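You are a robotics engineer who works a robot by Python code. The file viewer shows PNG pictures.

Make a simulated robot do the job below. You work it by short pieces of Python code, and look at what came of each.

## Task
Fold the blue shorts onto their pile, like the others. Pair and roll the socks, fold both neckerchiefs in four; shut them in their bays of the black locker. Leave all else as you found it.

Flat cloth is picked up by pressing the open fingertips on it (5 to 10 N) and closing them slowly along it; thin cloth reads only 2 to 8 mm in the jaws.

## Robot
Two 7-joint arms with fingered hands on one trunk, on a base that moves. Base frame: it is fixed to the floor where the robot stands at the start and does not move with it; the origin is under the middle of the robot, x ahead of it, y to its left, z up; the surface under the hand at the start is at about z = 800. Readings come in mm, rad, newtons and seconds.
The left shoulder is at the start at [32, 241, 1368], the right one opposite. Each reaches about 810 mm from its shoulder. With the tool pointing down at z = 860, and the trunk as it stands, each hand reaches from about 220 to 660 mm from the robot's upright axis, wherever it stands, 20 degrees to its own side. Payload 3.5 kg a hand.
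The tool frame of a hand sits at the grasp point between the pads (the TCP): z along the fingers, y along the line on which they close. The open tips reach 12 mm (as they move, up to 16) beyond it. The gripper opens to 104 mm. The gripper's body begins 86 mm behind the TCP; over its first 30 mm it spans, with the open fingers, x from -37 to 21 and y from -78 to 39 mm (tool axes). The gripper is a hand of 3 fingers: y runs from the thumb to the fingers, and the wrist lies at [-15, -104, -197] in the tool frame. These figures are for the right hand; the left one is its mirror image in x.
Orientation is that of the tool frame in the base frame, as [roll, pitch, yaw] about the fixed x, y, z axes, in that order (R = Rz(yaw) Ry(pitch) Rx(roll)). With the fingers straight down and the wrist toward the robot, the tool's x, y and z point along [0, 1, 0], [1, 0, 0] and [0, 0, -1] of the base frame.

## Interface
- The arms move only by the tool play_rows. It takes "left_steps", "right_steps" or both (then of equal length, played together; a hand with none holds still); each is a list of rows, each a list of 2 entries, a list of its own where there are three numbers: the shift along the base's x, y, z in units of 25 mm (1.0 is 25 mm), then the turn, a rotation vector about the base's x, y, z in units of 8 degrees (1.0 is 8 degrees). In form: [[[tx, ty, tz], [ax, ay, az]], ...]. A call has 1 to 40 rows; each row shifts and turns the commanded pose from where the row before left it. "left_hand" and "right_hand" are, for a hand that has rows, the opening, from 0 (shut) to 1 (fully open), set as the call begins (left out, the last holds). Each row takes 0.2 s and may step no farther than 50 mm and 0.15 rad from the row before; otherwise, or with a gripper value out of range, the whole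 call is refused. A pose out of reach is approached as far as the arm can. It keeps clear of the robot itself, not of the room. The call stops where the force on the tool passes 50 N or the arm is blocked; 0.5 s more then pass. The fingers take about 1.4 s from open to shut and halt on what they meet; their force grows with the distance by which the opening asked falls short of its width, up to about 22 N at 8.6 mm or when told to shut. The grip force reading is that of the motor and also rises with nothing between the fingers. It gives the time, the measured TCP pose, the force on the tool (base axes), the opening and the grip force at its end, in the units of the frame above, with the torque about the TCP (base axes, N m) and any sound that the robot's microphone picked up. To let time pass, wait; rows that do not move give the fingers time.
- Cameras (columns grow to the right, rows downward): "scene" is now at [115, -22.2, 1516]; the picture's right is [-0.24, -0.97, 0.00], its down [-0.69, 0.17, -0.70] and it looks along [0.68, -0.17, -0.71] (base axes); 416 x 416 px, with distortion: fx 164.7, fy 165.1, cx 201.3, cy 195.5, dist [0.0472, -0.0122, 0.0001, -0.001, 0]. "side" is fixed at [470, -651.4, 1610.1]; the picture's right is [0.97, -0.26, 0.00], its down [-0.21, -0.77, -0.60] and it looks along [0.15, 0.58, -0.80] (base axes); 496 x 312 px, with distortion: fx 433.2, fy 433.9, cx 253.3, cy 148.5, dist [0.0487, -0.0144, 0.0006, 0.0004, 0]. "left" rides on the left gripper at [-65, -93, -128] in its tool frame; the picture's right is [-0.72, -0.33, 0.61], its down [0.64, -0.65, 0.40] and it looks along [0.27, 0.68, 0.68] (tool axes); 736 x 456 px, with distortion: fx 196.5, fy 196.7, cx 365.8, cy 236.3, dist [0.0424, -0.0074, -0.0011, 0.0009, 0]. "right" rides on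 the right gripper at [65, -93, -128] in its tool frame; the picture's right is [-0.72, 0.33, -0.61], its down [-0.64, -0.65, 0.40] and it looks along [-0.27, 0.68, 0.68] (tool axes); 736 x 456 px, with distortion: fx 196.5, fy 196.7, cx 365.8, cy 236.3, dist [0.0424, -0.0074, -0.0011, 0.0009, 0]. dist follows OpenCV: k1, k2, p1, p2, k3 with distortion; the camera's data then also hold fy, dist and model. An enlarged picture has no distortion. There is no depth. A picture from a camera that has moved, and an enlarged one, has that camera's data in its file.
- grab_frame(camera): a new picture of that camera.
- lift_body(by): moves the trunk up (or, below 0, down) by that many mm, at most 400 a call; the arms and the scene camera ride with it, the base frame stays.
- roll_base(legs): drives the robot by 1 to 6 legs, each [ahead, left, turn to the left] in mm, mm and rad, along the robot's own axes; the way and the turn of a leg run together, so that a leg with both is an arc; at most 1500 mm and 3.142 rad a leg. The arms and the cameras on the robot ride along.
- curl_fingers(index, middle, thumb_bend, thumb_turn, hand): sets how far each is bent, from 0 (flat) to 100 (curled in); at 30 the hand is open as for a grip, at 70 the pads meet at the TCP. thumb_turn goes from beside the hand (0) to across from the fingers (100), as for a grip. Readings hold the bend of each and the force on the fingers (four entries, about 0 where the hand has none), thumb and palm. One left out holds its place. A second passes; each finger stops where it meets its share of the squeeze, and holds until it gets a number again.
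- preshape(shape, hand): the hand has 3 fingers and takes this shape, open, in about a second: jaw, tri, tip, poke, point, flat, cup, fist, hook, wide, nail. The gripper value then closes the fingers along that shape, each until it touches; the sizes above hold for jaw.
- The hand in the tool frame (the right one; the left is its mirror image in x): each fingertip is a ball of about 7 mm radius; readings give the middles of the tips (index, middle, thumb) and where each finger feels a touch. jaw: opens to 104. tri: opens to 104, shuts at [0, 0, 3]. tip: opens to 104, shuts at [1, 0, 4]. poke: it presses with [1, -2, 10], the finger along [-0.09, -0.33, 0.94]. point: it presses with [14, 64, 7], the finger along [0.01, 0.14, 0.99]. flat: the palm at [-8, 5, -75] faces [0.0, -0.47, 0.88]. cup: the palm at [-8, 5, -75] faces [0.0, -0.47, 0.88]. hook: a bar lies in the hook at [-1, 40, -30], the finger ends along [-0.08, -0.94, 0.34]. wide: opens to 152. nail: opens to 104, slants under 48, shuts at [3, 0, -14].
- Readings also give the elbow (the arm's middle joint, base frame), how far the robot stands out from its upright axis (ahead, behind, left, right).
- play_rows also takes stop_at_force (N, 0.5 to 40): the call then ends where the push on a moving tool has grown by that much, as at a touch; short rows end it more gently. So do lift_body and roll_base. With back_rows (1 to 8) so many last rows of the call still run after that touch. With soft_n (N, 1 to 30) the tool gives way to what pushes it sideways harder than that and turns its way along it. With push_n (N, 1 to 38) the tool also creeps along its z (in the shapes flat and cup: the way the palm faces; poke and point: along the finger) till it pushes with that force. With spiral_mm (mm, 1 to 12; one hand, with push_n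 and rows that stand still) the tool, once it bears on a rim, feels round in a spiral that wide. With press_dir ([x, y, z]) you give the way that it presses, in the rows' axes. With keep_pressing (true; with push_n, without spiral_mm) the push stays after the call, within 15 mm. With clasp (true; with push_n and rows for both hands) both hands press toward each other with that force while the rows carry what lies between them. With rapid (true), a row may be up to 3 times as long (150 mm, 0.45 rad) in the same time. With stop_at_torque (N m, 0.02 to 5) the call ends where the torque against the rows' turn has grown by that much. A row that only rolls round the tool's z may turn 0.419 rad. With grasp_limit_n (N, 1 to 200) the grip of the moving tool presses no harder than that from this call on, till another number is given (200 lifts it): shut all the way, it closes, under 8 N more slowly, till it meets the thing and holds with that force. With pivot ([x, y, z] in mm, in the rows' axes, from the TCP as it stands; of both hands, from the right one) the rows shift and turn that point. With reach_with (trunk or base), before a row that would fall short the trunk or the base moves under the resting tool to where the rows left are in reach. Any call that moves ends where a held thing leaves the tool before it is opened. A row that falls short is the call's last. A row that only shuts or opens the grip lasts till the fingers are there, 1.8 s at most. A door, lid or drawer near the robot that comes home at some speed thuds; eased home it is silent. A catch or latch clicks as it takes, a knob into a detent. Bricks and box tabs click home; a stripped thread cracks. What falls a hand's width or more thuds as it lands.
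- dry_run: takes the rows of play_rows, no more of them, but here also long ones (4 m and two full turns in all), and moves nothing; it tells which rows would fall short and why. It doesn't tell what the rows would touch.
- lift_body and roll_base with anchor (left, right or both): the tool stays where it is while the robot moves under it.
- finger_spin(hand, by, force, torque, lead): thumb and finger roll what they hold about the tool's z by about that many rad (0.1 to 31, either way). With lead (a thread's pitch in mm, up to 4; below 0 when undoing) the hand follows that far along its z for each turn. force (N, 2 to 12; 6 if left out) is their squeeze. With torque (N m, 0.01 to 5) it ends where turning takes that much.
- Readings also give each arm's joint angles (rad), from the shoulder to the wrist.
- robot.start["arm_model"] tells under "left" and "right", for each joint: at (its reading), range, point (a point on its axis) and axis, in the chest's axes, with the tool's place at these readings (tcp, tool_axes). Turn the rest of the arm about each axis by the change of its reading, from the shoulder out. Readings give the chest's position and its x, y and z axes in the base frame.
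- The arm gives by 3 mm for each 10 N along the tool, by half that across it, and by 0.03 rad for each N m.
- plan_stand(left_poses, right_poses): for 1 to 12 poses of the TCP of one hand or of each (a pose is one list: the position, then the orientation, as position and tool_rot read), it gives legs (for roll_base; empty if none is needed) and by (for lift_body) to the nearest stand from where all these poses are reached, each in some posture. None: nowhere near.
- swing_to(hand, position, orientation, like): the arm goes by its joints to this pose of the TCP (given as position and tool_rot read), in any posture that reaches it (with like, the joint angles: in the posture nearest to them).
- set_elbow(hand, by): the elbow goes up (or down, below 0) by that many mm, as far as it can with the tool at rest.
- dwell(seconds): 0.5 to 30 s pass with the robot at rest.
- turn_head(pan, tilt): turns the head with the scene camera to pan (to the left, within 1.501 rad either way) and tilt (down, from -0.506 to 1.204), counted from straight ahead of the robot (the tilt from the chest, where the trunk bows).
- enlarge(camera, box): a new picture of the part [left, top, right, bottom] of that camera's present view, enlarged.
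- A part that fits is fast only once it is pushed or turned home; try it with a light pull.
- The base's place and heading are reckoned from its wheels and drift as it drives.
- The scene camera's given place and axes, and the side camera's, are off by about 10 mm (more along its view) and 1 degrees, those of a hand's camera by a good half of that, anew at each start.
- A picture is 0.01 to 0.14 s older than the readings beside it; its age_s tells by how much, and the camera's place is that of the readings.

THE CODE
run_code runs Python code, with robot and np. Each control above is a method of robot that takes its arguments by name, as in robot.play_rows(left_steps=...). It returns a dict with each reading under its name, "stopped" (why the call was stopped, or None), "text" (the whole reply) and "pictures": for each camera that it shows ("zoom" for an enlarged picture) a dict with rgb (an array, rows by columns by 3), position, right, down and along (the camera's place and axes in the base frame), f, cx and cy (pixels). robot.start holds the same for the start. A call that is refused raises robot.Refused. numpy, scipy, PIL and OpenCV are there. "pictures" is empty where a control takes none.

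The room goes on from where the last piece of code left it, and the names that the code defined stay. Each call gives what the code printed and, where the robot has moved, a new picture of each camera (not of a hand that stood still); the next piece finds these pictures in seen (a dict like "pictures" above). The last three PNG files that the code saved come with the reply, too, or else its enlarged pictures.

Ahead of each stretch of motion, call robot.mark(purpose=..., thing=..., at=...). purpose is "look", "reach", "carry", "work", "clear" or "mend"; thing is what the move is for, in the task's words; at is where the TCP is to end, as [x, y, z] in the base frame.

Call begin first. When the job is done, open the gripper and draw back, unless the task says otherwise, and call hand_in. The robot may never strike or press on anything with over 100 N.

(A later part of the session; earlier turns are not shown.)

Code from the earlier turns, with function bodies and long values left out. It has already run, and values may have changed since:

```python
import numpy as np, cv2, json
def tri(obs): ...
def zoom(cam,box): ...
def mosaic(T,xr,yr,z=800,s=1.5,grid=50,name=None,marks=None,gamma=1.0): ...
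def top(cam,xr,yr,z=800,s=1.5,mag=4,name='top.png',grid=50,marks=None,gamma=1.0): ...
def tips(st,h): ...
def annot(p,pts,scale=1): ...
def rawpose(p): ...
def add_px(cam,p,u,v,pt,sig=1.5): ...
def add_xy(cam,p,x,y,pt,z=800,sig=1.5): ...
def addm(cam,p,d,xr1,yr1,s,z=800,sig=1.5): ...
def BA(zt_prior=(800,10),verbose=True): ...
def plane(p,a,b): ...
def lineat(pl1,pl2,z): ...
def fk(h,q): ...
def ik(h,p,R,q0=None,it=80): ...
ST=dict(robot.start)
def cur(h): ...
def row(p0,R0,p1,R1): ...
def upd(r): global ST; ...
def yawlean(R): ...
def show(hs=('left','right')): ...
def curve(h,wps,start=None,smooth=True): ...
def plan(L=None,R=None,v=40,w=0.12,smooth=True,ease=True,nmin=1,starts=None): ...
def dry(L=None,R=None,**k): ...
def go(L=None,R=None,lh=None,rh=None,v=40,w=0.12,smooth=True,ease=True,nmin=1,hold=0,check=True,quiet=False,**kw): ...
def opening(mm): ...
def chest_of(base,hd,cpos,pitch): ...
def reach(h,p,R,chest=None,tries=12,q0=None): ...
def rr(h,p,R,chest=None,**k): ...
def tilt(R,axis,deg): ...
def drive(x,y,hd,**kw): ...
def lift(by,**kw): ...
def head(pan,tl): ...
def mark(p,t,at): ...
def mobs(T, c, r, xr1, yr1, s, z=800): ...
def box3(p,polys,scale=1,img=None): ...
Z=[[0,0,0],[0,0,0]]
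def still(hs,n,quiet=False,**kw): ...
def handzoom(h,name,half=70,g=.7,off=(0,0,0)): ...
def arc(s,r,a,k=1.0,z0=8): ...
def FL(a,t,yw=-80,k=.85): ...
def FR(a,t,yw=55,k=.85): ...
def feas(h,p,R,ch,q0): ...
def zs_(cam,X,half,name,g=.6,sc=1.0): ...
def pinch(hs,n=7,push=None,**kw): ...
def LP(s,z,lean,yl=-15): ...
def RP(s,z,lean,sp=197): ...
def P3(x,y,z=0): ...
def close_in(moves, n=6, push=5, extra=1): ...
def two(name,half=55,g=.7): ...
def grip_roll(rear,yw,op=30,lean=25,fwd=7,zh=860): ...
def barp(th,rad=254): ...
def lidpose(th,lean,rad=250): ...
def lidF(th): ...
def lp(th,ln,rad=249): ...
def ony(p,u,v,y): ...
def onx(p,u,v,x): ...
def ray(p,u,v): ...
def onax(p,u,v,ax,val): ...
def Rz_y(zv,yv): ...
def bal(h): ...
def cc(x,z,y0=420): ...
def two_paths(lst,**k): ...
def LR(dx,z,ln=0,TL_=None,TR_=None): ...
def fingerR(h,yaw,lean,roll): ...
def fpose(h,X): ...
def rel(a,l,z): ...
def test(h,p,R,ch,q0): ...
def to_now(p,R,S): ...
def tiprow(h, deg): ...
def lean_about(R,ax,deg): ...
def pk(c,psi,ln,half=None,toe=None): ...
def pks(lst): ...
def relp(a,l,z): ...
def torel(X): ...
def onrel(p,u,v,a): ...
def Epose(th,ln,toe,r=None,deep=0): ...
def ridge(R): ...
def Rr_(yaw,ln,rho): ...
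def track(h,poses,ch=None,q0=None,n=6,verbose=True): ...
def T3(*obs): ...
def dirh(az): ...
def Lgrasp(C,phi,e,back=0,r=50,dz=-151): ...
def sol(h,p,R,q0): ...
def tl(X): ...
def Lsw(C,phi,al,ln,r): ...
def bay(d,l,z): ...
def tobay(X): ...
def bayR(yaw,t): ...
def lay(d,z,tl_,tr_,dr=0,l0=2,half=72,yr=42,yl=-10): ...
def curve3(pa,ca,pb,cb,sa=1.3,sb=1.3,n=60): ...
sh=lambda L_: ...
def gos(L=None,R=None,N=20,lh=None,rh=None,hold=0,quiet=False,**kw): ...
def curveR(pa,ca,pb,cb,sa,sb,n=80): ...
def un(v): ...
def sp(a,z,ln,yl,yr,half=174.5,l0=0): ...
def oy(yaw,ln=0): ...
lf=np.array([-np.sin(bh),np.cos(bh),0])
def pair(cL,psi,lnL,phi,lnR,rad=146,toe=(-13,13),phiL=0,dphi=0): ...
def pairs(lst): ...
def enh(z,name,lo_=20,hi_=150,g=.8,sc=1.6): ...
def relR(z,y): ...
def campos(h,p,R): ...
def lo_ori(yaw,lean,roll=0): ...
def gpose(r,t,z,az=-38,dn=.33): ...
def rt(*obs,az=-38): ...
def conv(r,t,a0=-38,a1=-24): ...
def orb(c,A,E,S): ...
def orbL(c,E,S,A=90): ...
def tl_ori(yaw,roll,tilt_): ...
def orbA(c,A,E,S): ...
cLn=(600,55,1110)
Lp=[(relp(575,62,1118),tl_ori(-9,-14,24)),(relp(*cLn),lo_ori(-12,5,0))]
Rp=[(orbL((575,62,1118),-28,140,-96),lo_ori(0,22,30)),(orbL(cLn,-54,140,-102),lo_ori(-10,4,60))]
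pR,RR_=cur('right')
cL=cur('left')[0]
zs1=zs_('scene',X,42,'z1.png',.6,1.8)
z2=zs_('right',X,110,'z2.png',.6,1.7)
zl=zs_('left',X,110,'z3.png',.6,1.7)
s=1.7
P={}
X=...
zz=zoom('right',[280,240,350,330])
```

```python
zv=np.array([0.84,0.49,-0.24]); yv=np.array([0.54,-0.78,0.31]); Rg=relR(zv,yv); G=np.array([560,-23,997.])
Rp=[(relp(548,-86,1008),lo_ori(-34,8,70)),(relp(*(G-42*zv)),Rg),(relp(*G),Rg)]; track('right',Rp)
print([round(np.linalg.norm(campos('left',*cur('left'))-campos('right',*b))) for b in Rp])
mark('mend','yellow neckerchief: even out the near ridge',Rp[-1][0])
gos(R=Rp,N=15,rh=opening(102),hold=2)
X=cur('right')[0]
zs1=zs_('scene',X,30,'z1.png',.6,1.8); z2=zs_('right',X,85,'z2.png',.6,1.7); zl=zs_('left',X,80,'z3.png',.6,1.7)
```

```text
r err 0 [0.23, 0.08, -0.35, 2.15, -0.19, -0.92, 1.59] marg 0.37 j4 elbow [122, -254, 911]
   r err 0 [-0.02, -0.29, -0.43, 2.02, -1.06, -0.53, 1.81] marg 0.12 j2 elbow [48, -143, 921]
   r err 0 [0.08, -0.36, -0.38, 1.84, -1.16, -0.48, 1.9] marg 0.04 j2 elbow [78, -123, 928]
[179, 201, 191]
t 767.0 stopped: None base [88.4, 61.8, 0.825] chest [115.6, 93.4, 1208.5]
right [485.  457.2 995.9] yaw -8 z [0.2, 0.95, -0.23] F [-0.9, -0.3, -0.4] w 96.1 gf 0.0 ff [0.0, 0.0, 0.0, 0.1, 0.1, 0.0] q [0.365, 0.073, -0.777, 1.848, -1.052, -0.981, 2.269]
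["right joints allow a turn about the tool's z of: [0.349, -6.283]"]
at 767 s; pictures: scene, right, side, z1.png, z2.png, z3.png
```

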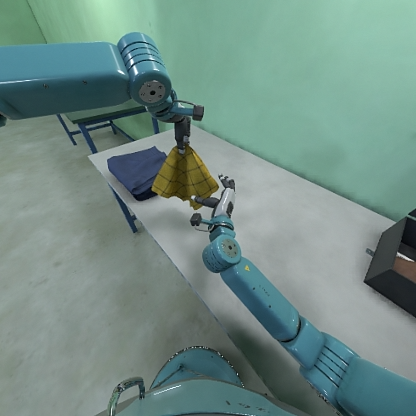

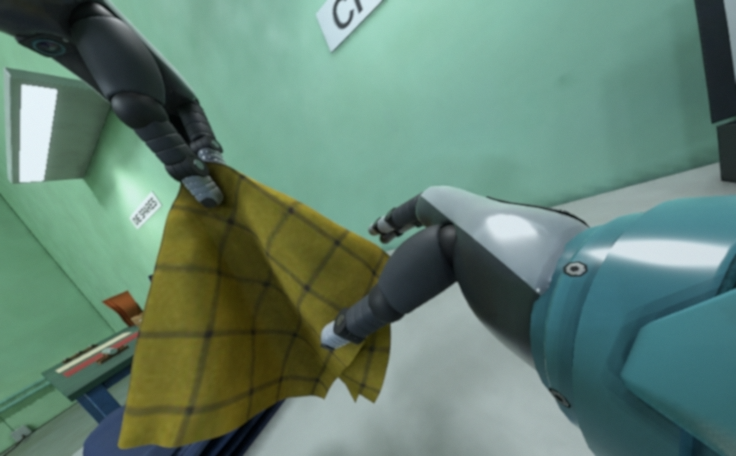

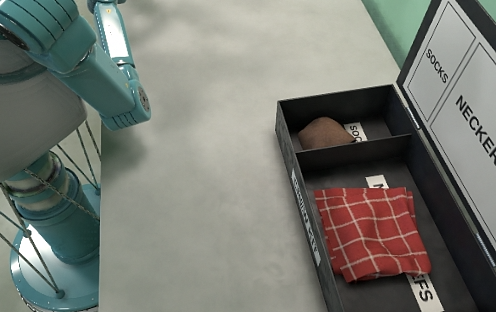

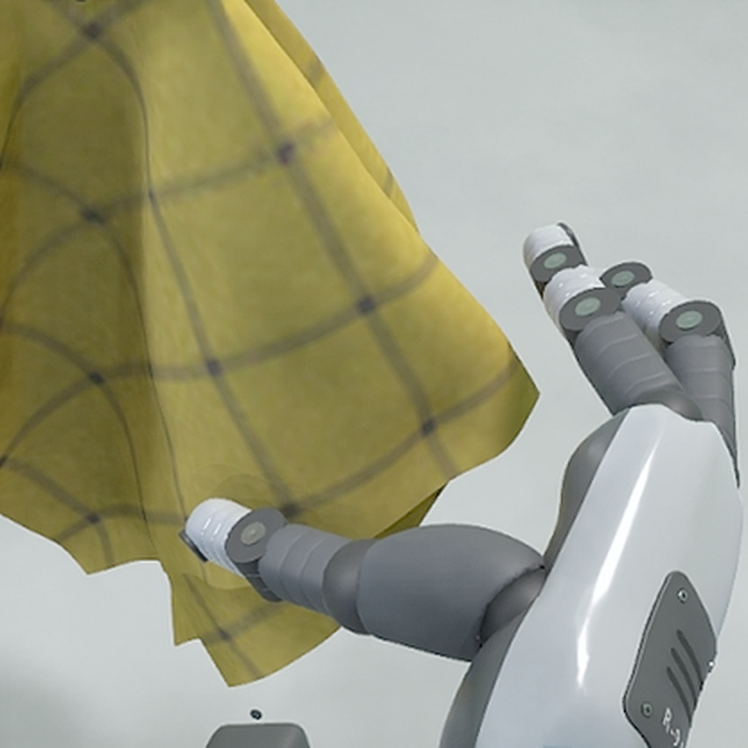

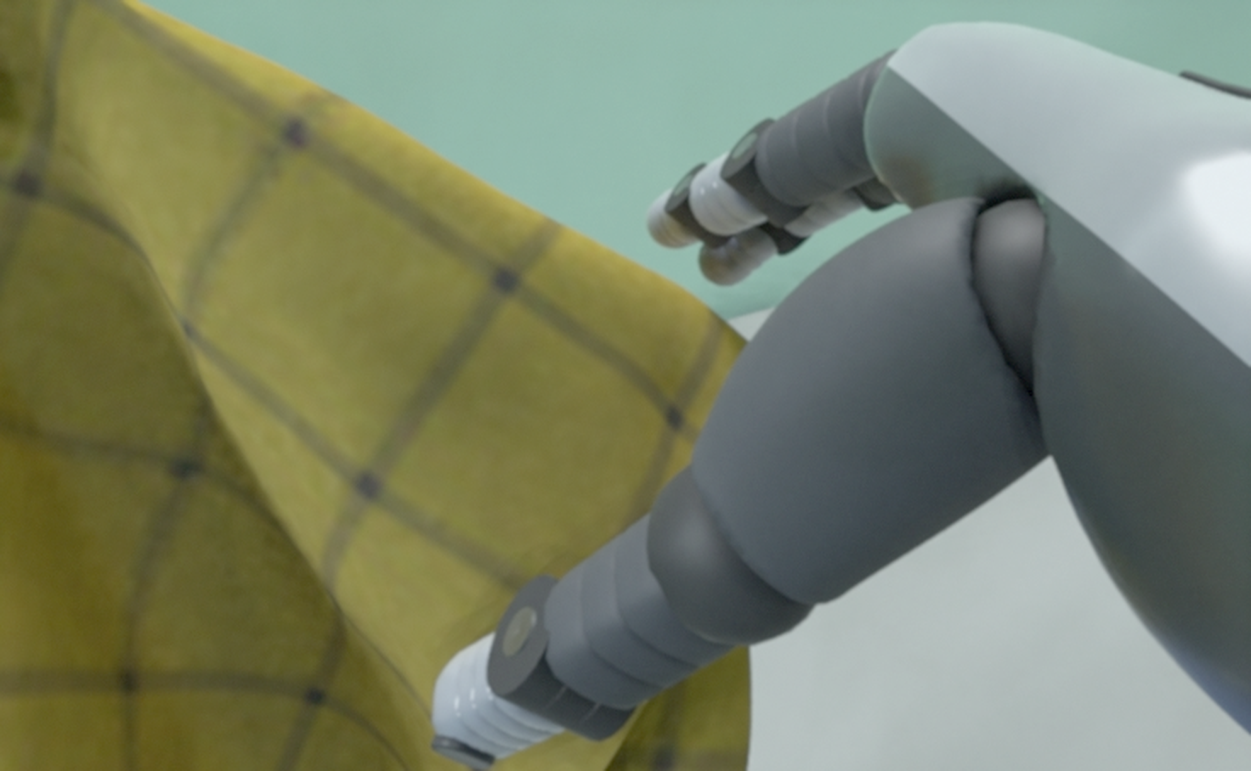

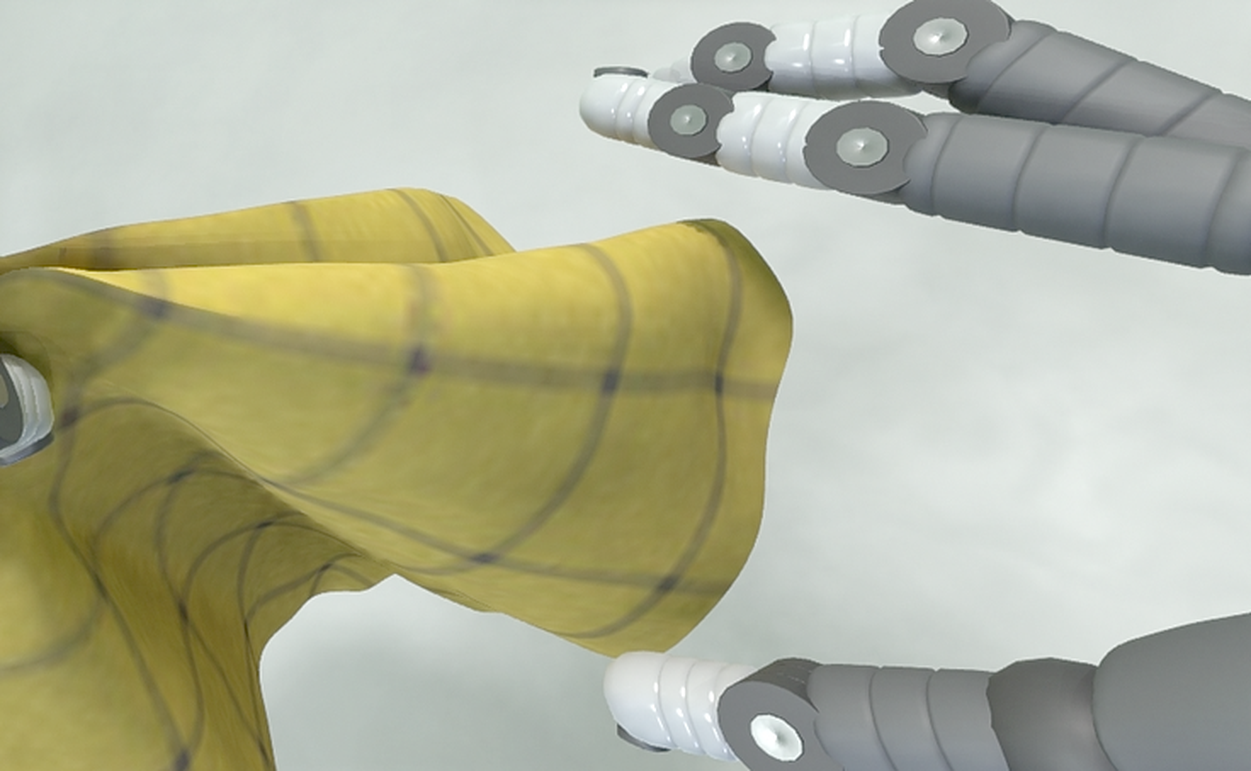

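```python
still(['right'],10,right_hand=0)
X=cur('right')[0]
zs1=zs_('scene',X,30,'z1.png',.6,1.8); z2=zs_('right',X,85,'z2.png',.6,1.7); zl=zs_('left',X,80,'z3.png',.6,1.7)
print(np.linalg.norm(cur('left')[0]-X))
```

```text
t 770.5 stopped: None base [88.4, 61.8, 0.825] chest [115.7, 93.6, 1208.5]
right [485.3 457.1 995.9] yaw -8 z [0.2, 0.95, -0.23] F [-0.1, -0.1, -1.0] w 41.0 gf 0.1 ff [0.0, 0.1, 0.0, 0.0, 0.1, 0.0] q [0.365, 0.073, -0.777, 1.85, -1.051, -0.981, 2.267]
["right joints allow a turn about the tool's z of: [0.349, -6.283]"]
144.3602438346514
at 772 s; pictures: scene, right, side, z1.png, z2.png, z3.png
```

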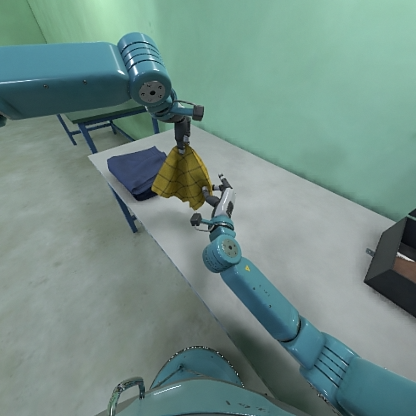

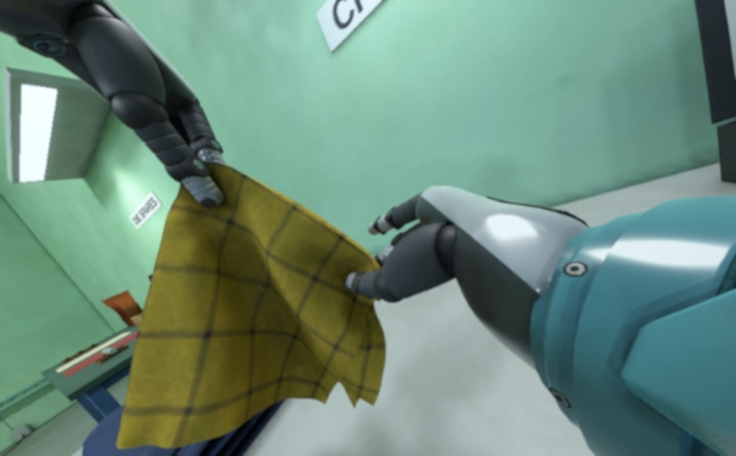

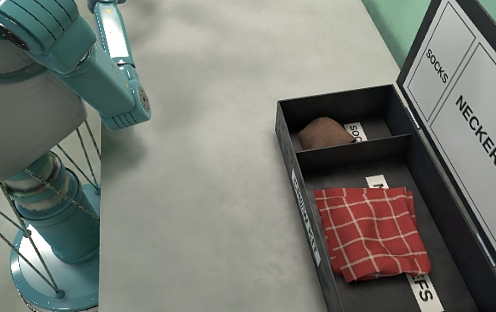

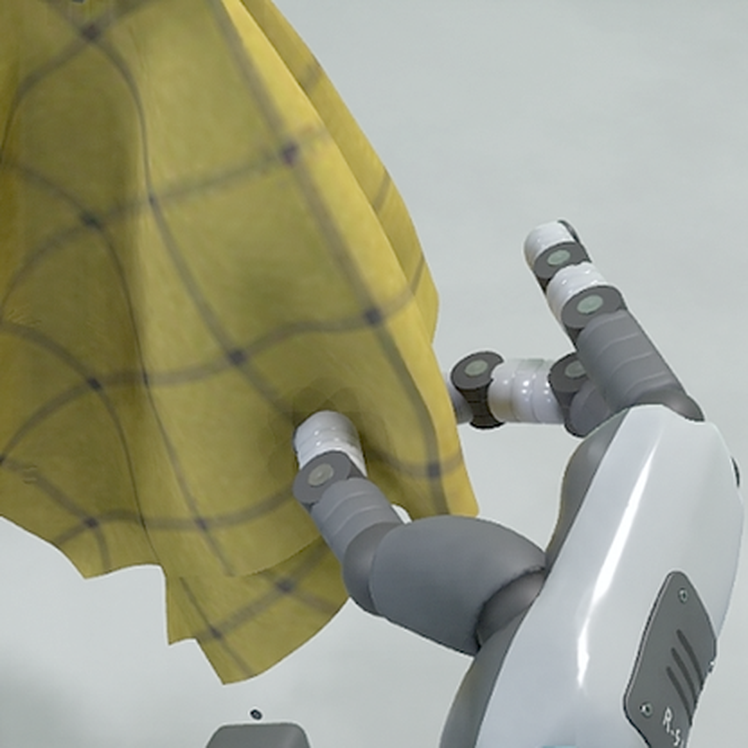

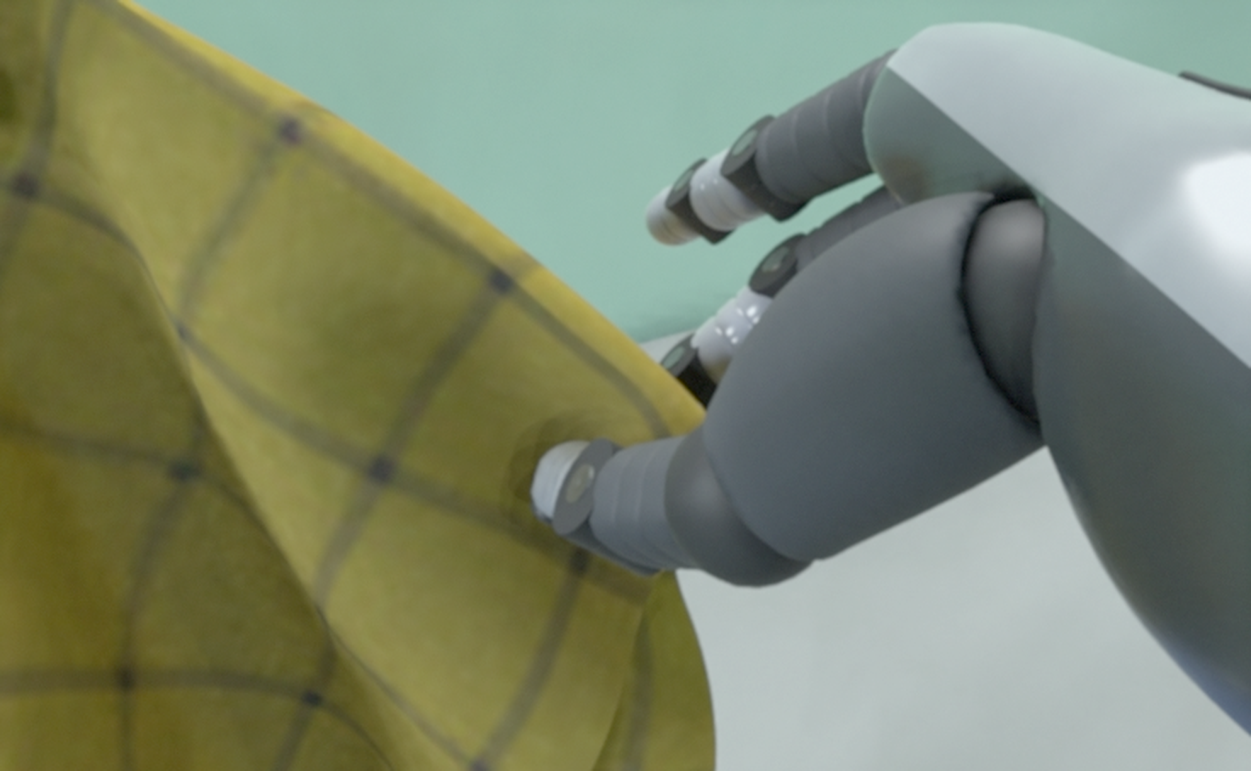

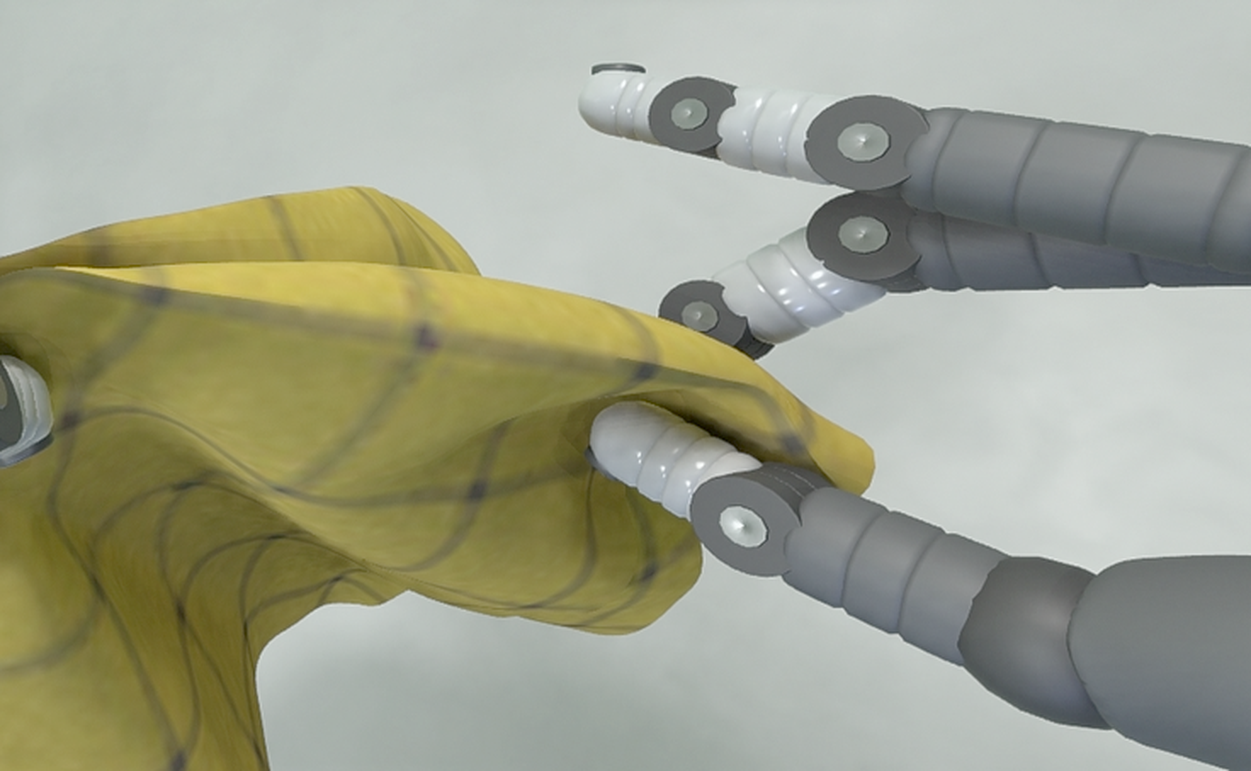

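```python
print(ST['text'])
z=zoom('right',[350,195,440,270]); enh(z,'z1.png',10,220,sc=1.6)
z=zoom('scene',[205,168,240,200]); enh(z,'z2.png',10,220,sc=2)
```

```text
t: 770.5
left_position: [456.7, 538.7, 1111.5]
left_tool_rot: [3.058, 0.001, 2.187]
left_ft_force: [0.5, -0.8, -0.8]
left_mean force: [0.07, 0.0, -0.27]
left_ft_torque: [0.02, 0.0, -0.02]
left_grip_width: 0.1
left_grip_force: 21.9
left_shape: jaw
left_bend: [70.0, 72.0, 68.0, 100.0]
left_finger forces: [0.0, 0.0, 0.0, 0.0, 0.0, 0.0]
left_fingertips: [[-7.0, 1.6, 4.6], [13.3, -0.9, 3.5], [-0.2, -13.5, 4.2]]
left_joint angles: [1.962, 0.396, -1.641, 1.531, 1.206, -1.189, 1.028]
left_elbow: [78.3, 536.4, 1282.1]
right_position: [485.3, 457.1, 995.9]
right_tool_rot: [2.219, -1.176, 2.32]
right_ft_force: [-0.1, -0.1, -1.0]
right_mean force: [0.05, -0.09, 0.02]
right_ft_torque: [0.0, 0.02, 0.0]
right_grip_width: 41.0
right_grip_force: 0.1
right_shape: jaw
right_bend: [32.0, 70.0, 59.0, 100.0]
right_finger forces: [0.0, 0.1, 0.0, 0.0, 0.1, 0.0]
right_fingertips: [[5.9, 55.9, 4.2], [-11.3, 5.0, 4.2], [-0.6, -23.4, 3.0]]
right_joint angles: [0.365, 0.073, -0.777, 1.85, -1.051, -0.981, 2.267]
right_elbow: [370.8, 12.9, 918.0]
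right joints allow a turn about the tool's z of: [0.349, -6.283]
trunk travel left (down, up): [-302.0, 452.0]
robot x, y, heading: [88.4, 61.8, 0.825]
stands out: [644.0, 240.0, 394.0, 311.0]
chest position: [115.7, 93.6, 1208.5]
chest axes: [[0.6713, 0.7305, -0.1254], [-0.7363, 0.6766, 0.0], [0.0849, 0.0924, 0.9921]]
head pan, tilt: [0.0, 0.78]
at 774 s; pictures: z1.png, z2.png
```

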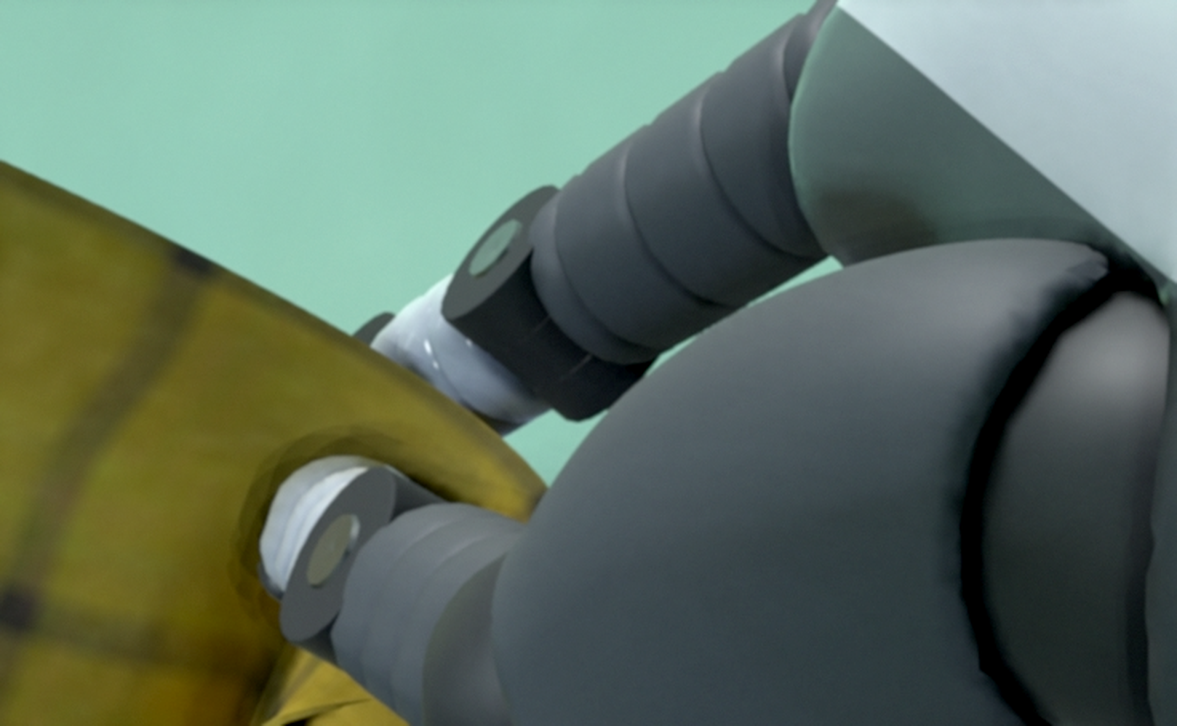

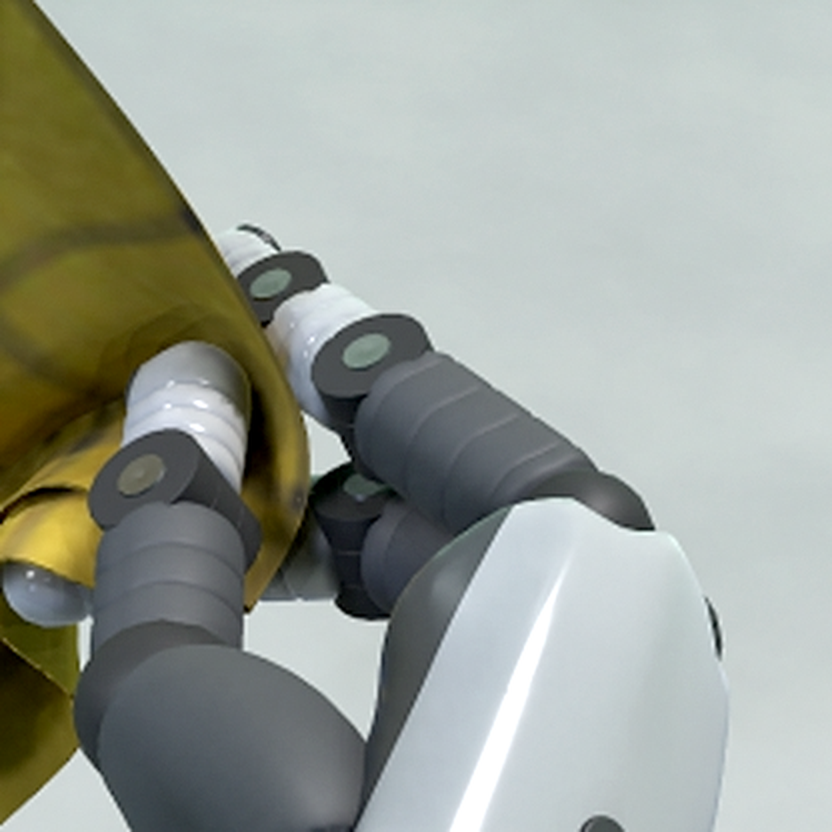

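```python
r=upd(robot.dwell(seconds=0.5))
print({k:ST[k] for k in ST if k.startswith('right_')})
X=cur('right')[0]
zs1=zs_('scene',X,30,'z1.png',.6,1.8); z2=zs_('right',X,85,'z2.png',.6,1.7); zl=zs_('left',X,80,'z3.png',.6,1.7)
```

```text
{'right_position': [485.2, 457.4, 996.1], 'right_tool_rot': [2.223, -1.173, 2.314], 'right_ft_force': [-0.8, 1.3, 1.1], 'right_ft_torque': [-0.01, -0.05, 0.0], 'right_grip_width': 19.0, 'right_grip_force': 21.8, 'right_shape': 'jaw', 'right_bend': [44.0, 75.0, 77.0, 100.0], 'right_finger forces': [0.1, 0.1, 0.0, 0.1, 0.1, 0.1], 'right_fingertips': [[4.7, 36.1, 8.5], [-9.9, -9.8, -0.1], [4.8, 18.2, -7.3]], 'right_joint angles': [0.365, 0.073, -0.777, 1.85, -1.051, -0.981, 2.265], 'right_elbow': [370.8, 12.9, 918.0], 'right_mean force': [-0.61, 1.12, 1.19], 'right_touch': [[3.4, 10.1, 10.0], None, None], 'right_still pressing with': 6}
at 775 s; pictures: scene, right, side, z1.png, z2.png, z3.png
```

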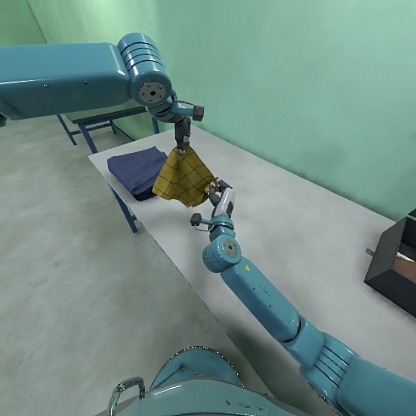

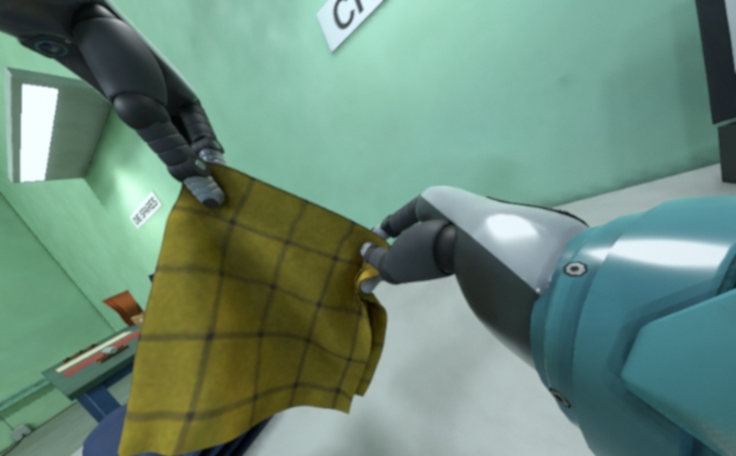

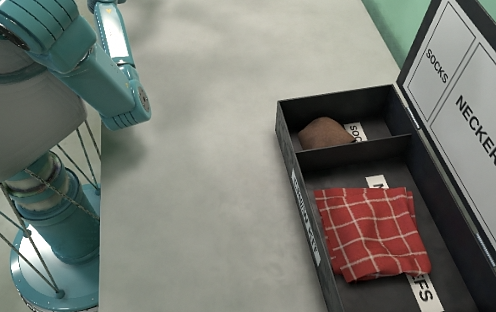

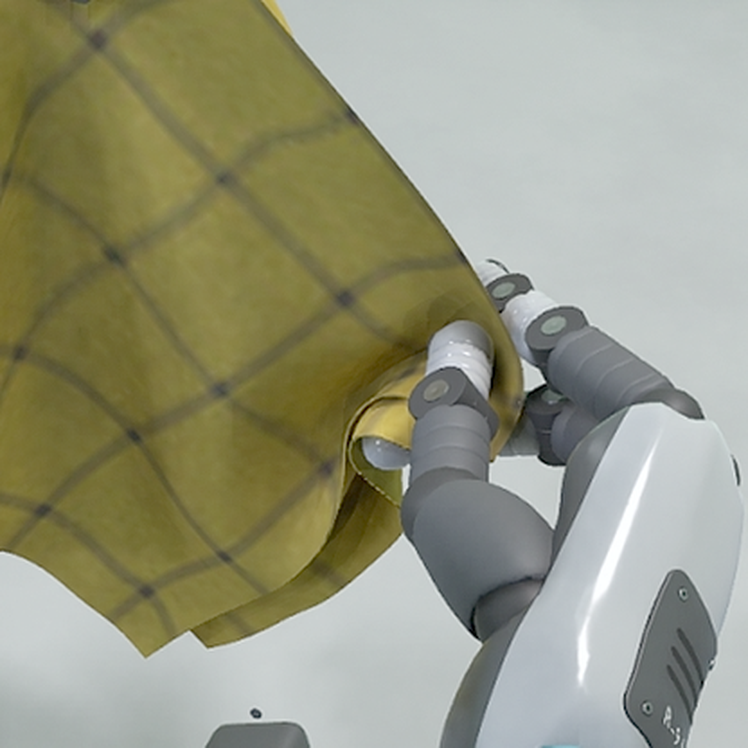

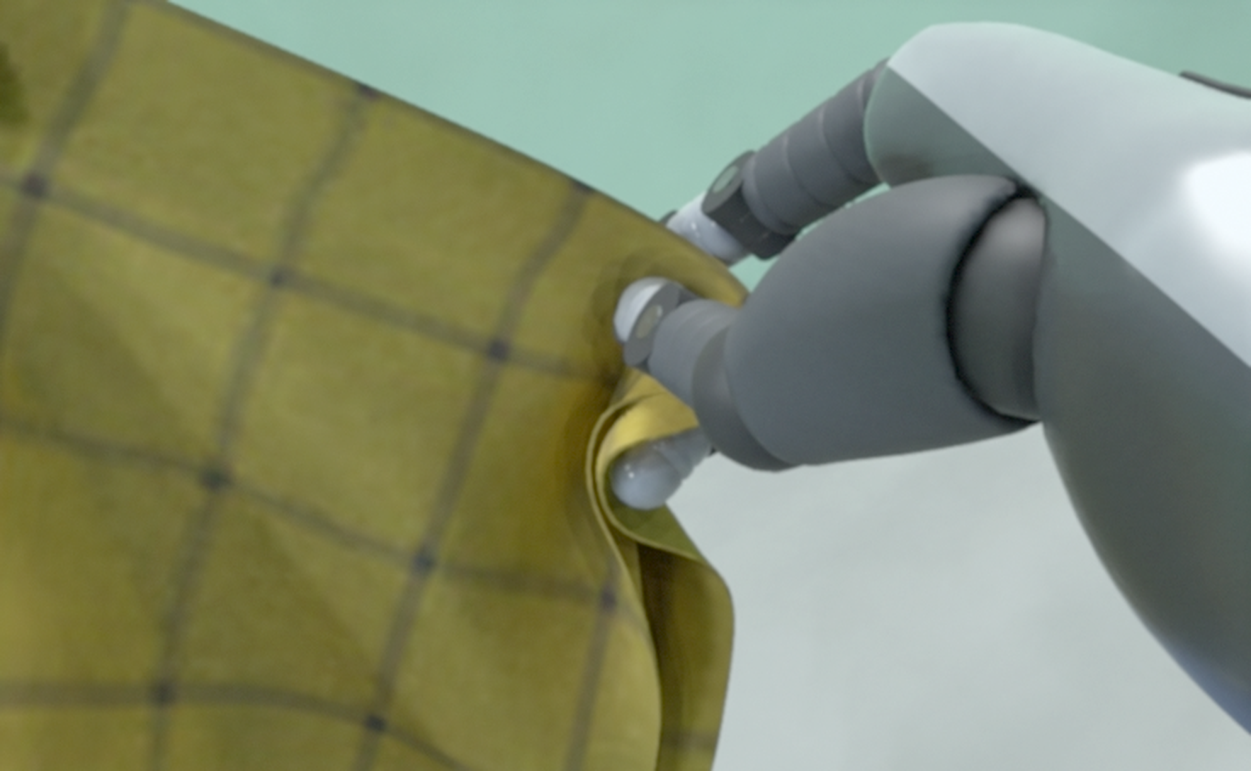

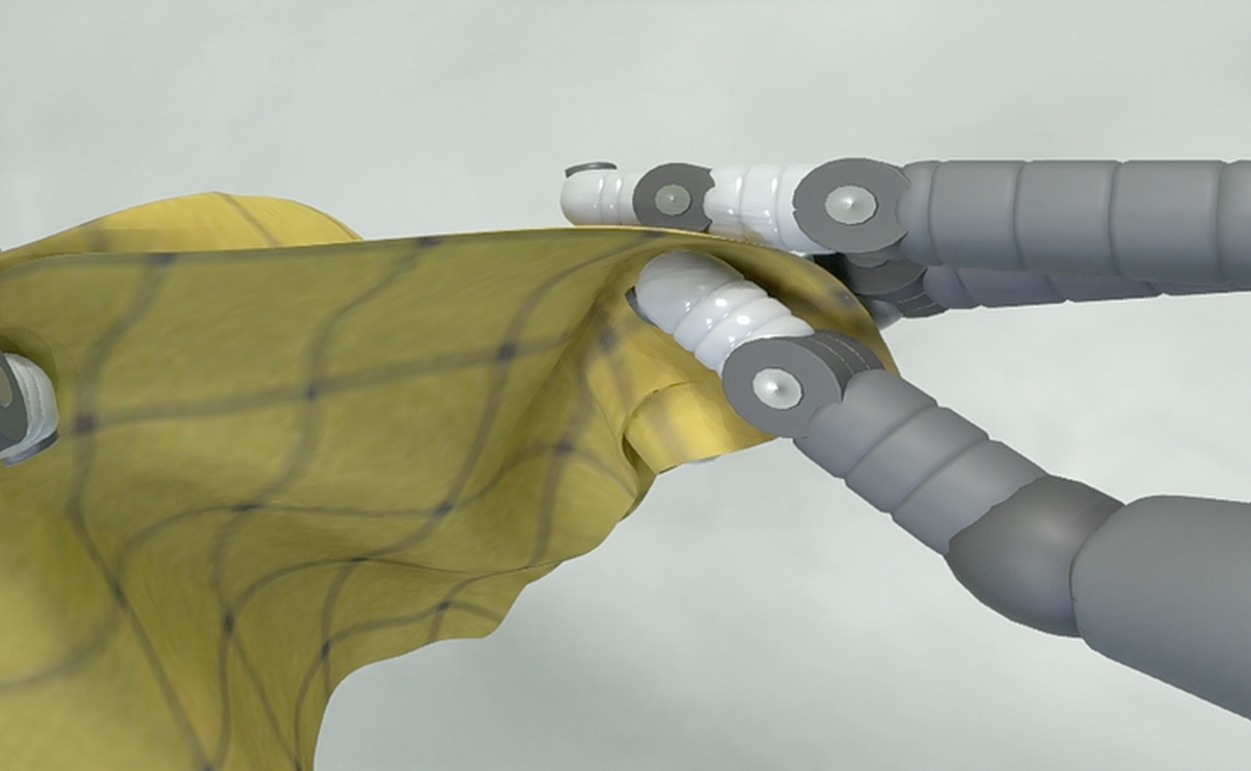

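```python
off=np.array([5,27,-4.]); cLr=torel(cur('left')[0]); pR,RR_=cur('right'); print(torel(pR+RR_@off),np.linalg.norm(pR+RR_@off-cur('left')[0]))
def pin(A,E,S,R): return (orbL(cLr,E,S,A)-R@off,R)
Rp=[pin(-102,-32,141,lo_ori(-32,12,48)),pin(-96,-14,138,lo_ori(-10,18,25))]; track('right',Rp)
print([round(np.linalg.norm(campos('left',*cur('left'))-campos('right',*b))) for b in Rp])
```

```text
[ 571.4  -44.1 1010. ] 143.05100808575395
   r err 0 [0.6, 0.09, -0.63, 2.08, -0.29, -1.5, 1.56] marg 0.43 j4 elbow [221, -249, 948]
   r err 0 [0.87, 0.23, -0.6, 2.07, 0.1, -1.65, 1.11] marg 0.36 j6 elbow [280, -292, 1002]
[102, 84]
at 775 s; pictures: none, as the robot has not moved
```

```python
Rp=[pin(-101,-34,141,lo_ori(-26,12,50)),pin(-93,-16,138,lo_ori(2,22,26))]
print([round(np.linalg.norm(campos('left',*cur('left'))-campos('right',*b))) for b in Rp])
mark('mend','yellow neckerchief: even out the near ridge',Rp[-1][0])
gos(R=Rp,N=14,hold=4)
X=cur('left')[0]-lf*70-[0,0,100]
zs1=zs_('scene',X,45,'z1.png',.6,1.8); z2=zs_('right',X,170,'z2.png',.6,1.7); zl=zs_('left',X,130,'z3.png',.6,1.7)
```

```text
[113, 112]
t 778.4 stopped: None base [88.4, 61.8, 0.825] chest [115.7, 93.6, 1208.5]
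right [ 532.5  426.  1057.7] yaw 39 z [-0.06, 0.55, -0.83] F [-0.2, 2.4, 0.6] w 18.6 gf 22.4 ff [0.1, 0.0, 0.0, 0.0, 0.0, 0.0] q [0.927, 0.482, -0.717, 2.063, 0.337, -1.351, 1.182]
["right joints allow a turn about the tool's z of: [0.873, -3.84]"]
at 778 s; pictures: scene, right, side, z1.png, z2.png, z3.png
```

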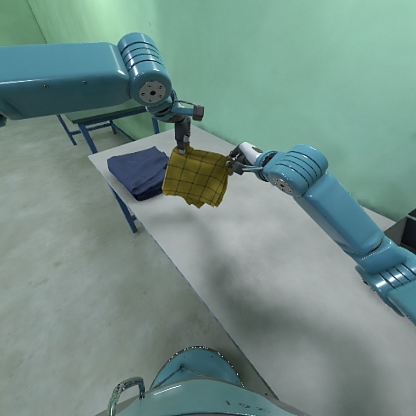

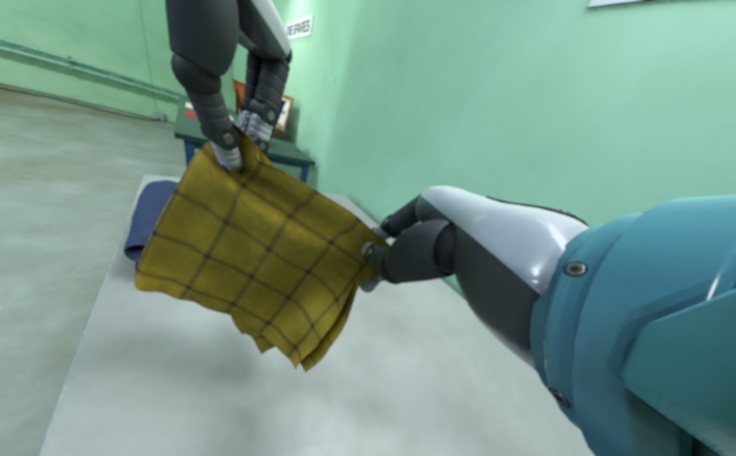

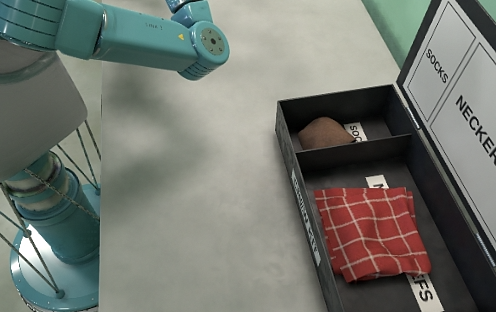

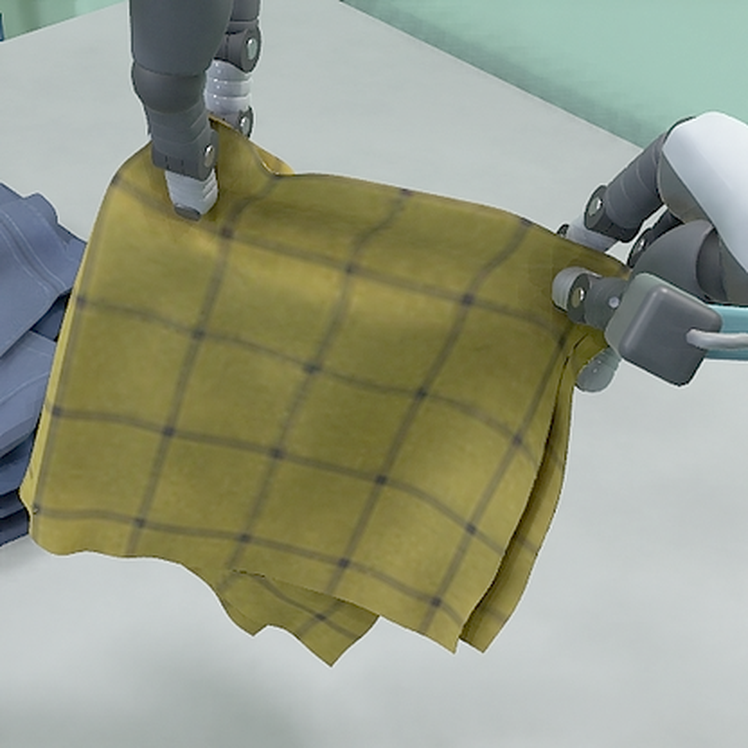

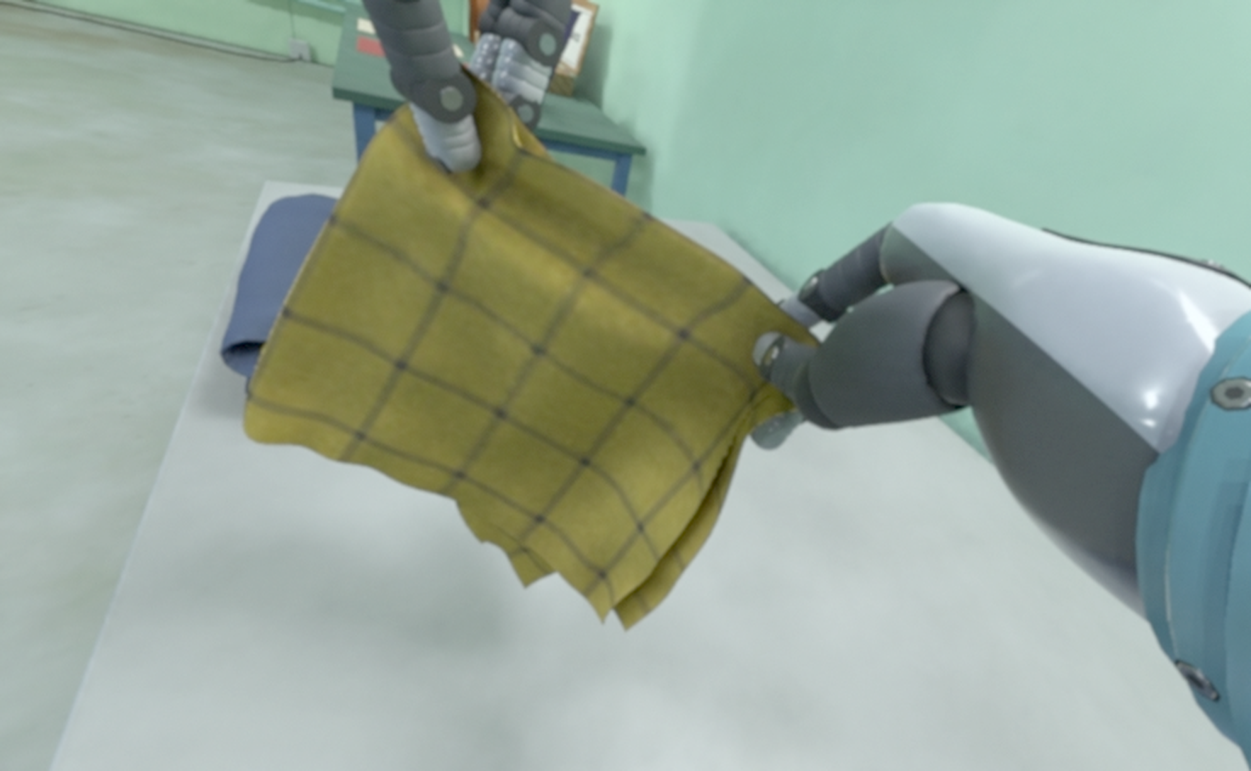

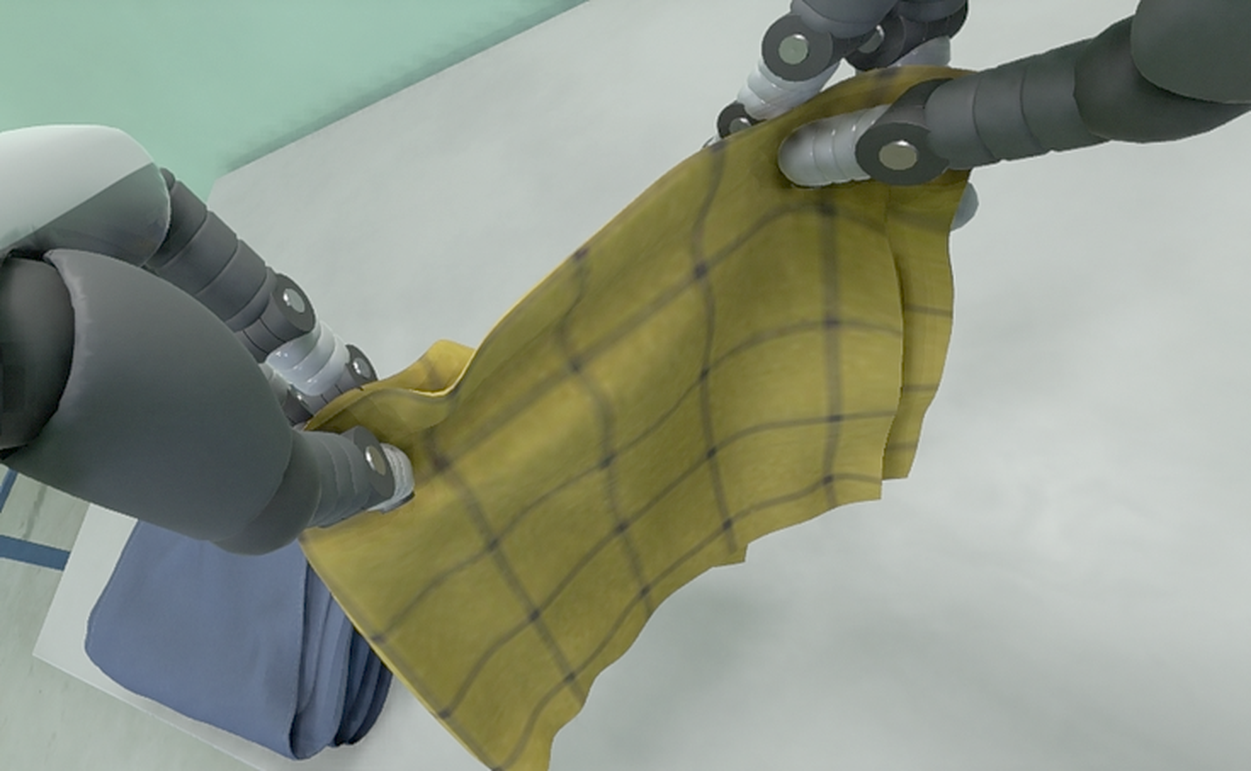

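```python
Rp=[pin(-94,-34,139,lo_ori(-4,12,44)),pin(-96,-50,141,lo_ori(-6,3,60))]; track('right',Rp)
mark('mend','yellow neckerchief: take both closed ridges',Rp[-1][0])
gos(R=Rp,N=10,quiet=True)
r=upd(robot.play_rows(right_steps=[Z]*3,right_hand=opening(52)))
pR,RR_=cur('right'); print(torel(pR),ST['right_bend'])
X=cur('left')[0]-lf*70-[0,0,110]
zs1=zs_('scene',X,36,'z1.png',.6,1.8); z2=zs_('right',X,110,'z2.png',.6,1.7); zl=zs_('left',X,90,'z3.png',.6,1.7)
```

```text
r err 0 [0.77, 0.45, -0.62, 1.99, 0.44, -1.15, 1.3] marg 0.52 j4 elbow [249, -354, 997]
   r err 0 [0.66, 0.43, -0.58, 1.86, 0.67, -0.85, 1.25] marg 0.66 j4 elbow [225, -351, 977]
[563.  -32.4 996.6] [50.0, 50.0, 50.0, 100.0]
at 782 s; pictures: scene, right, side, z1.png, z2.png, z3.png
```

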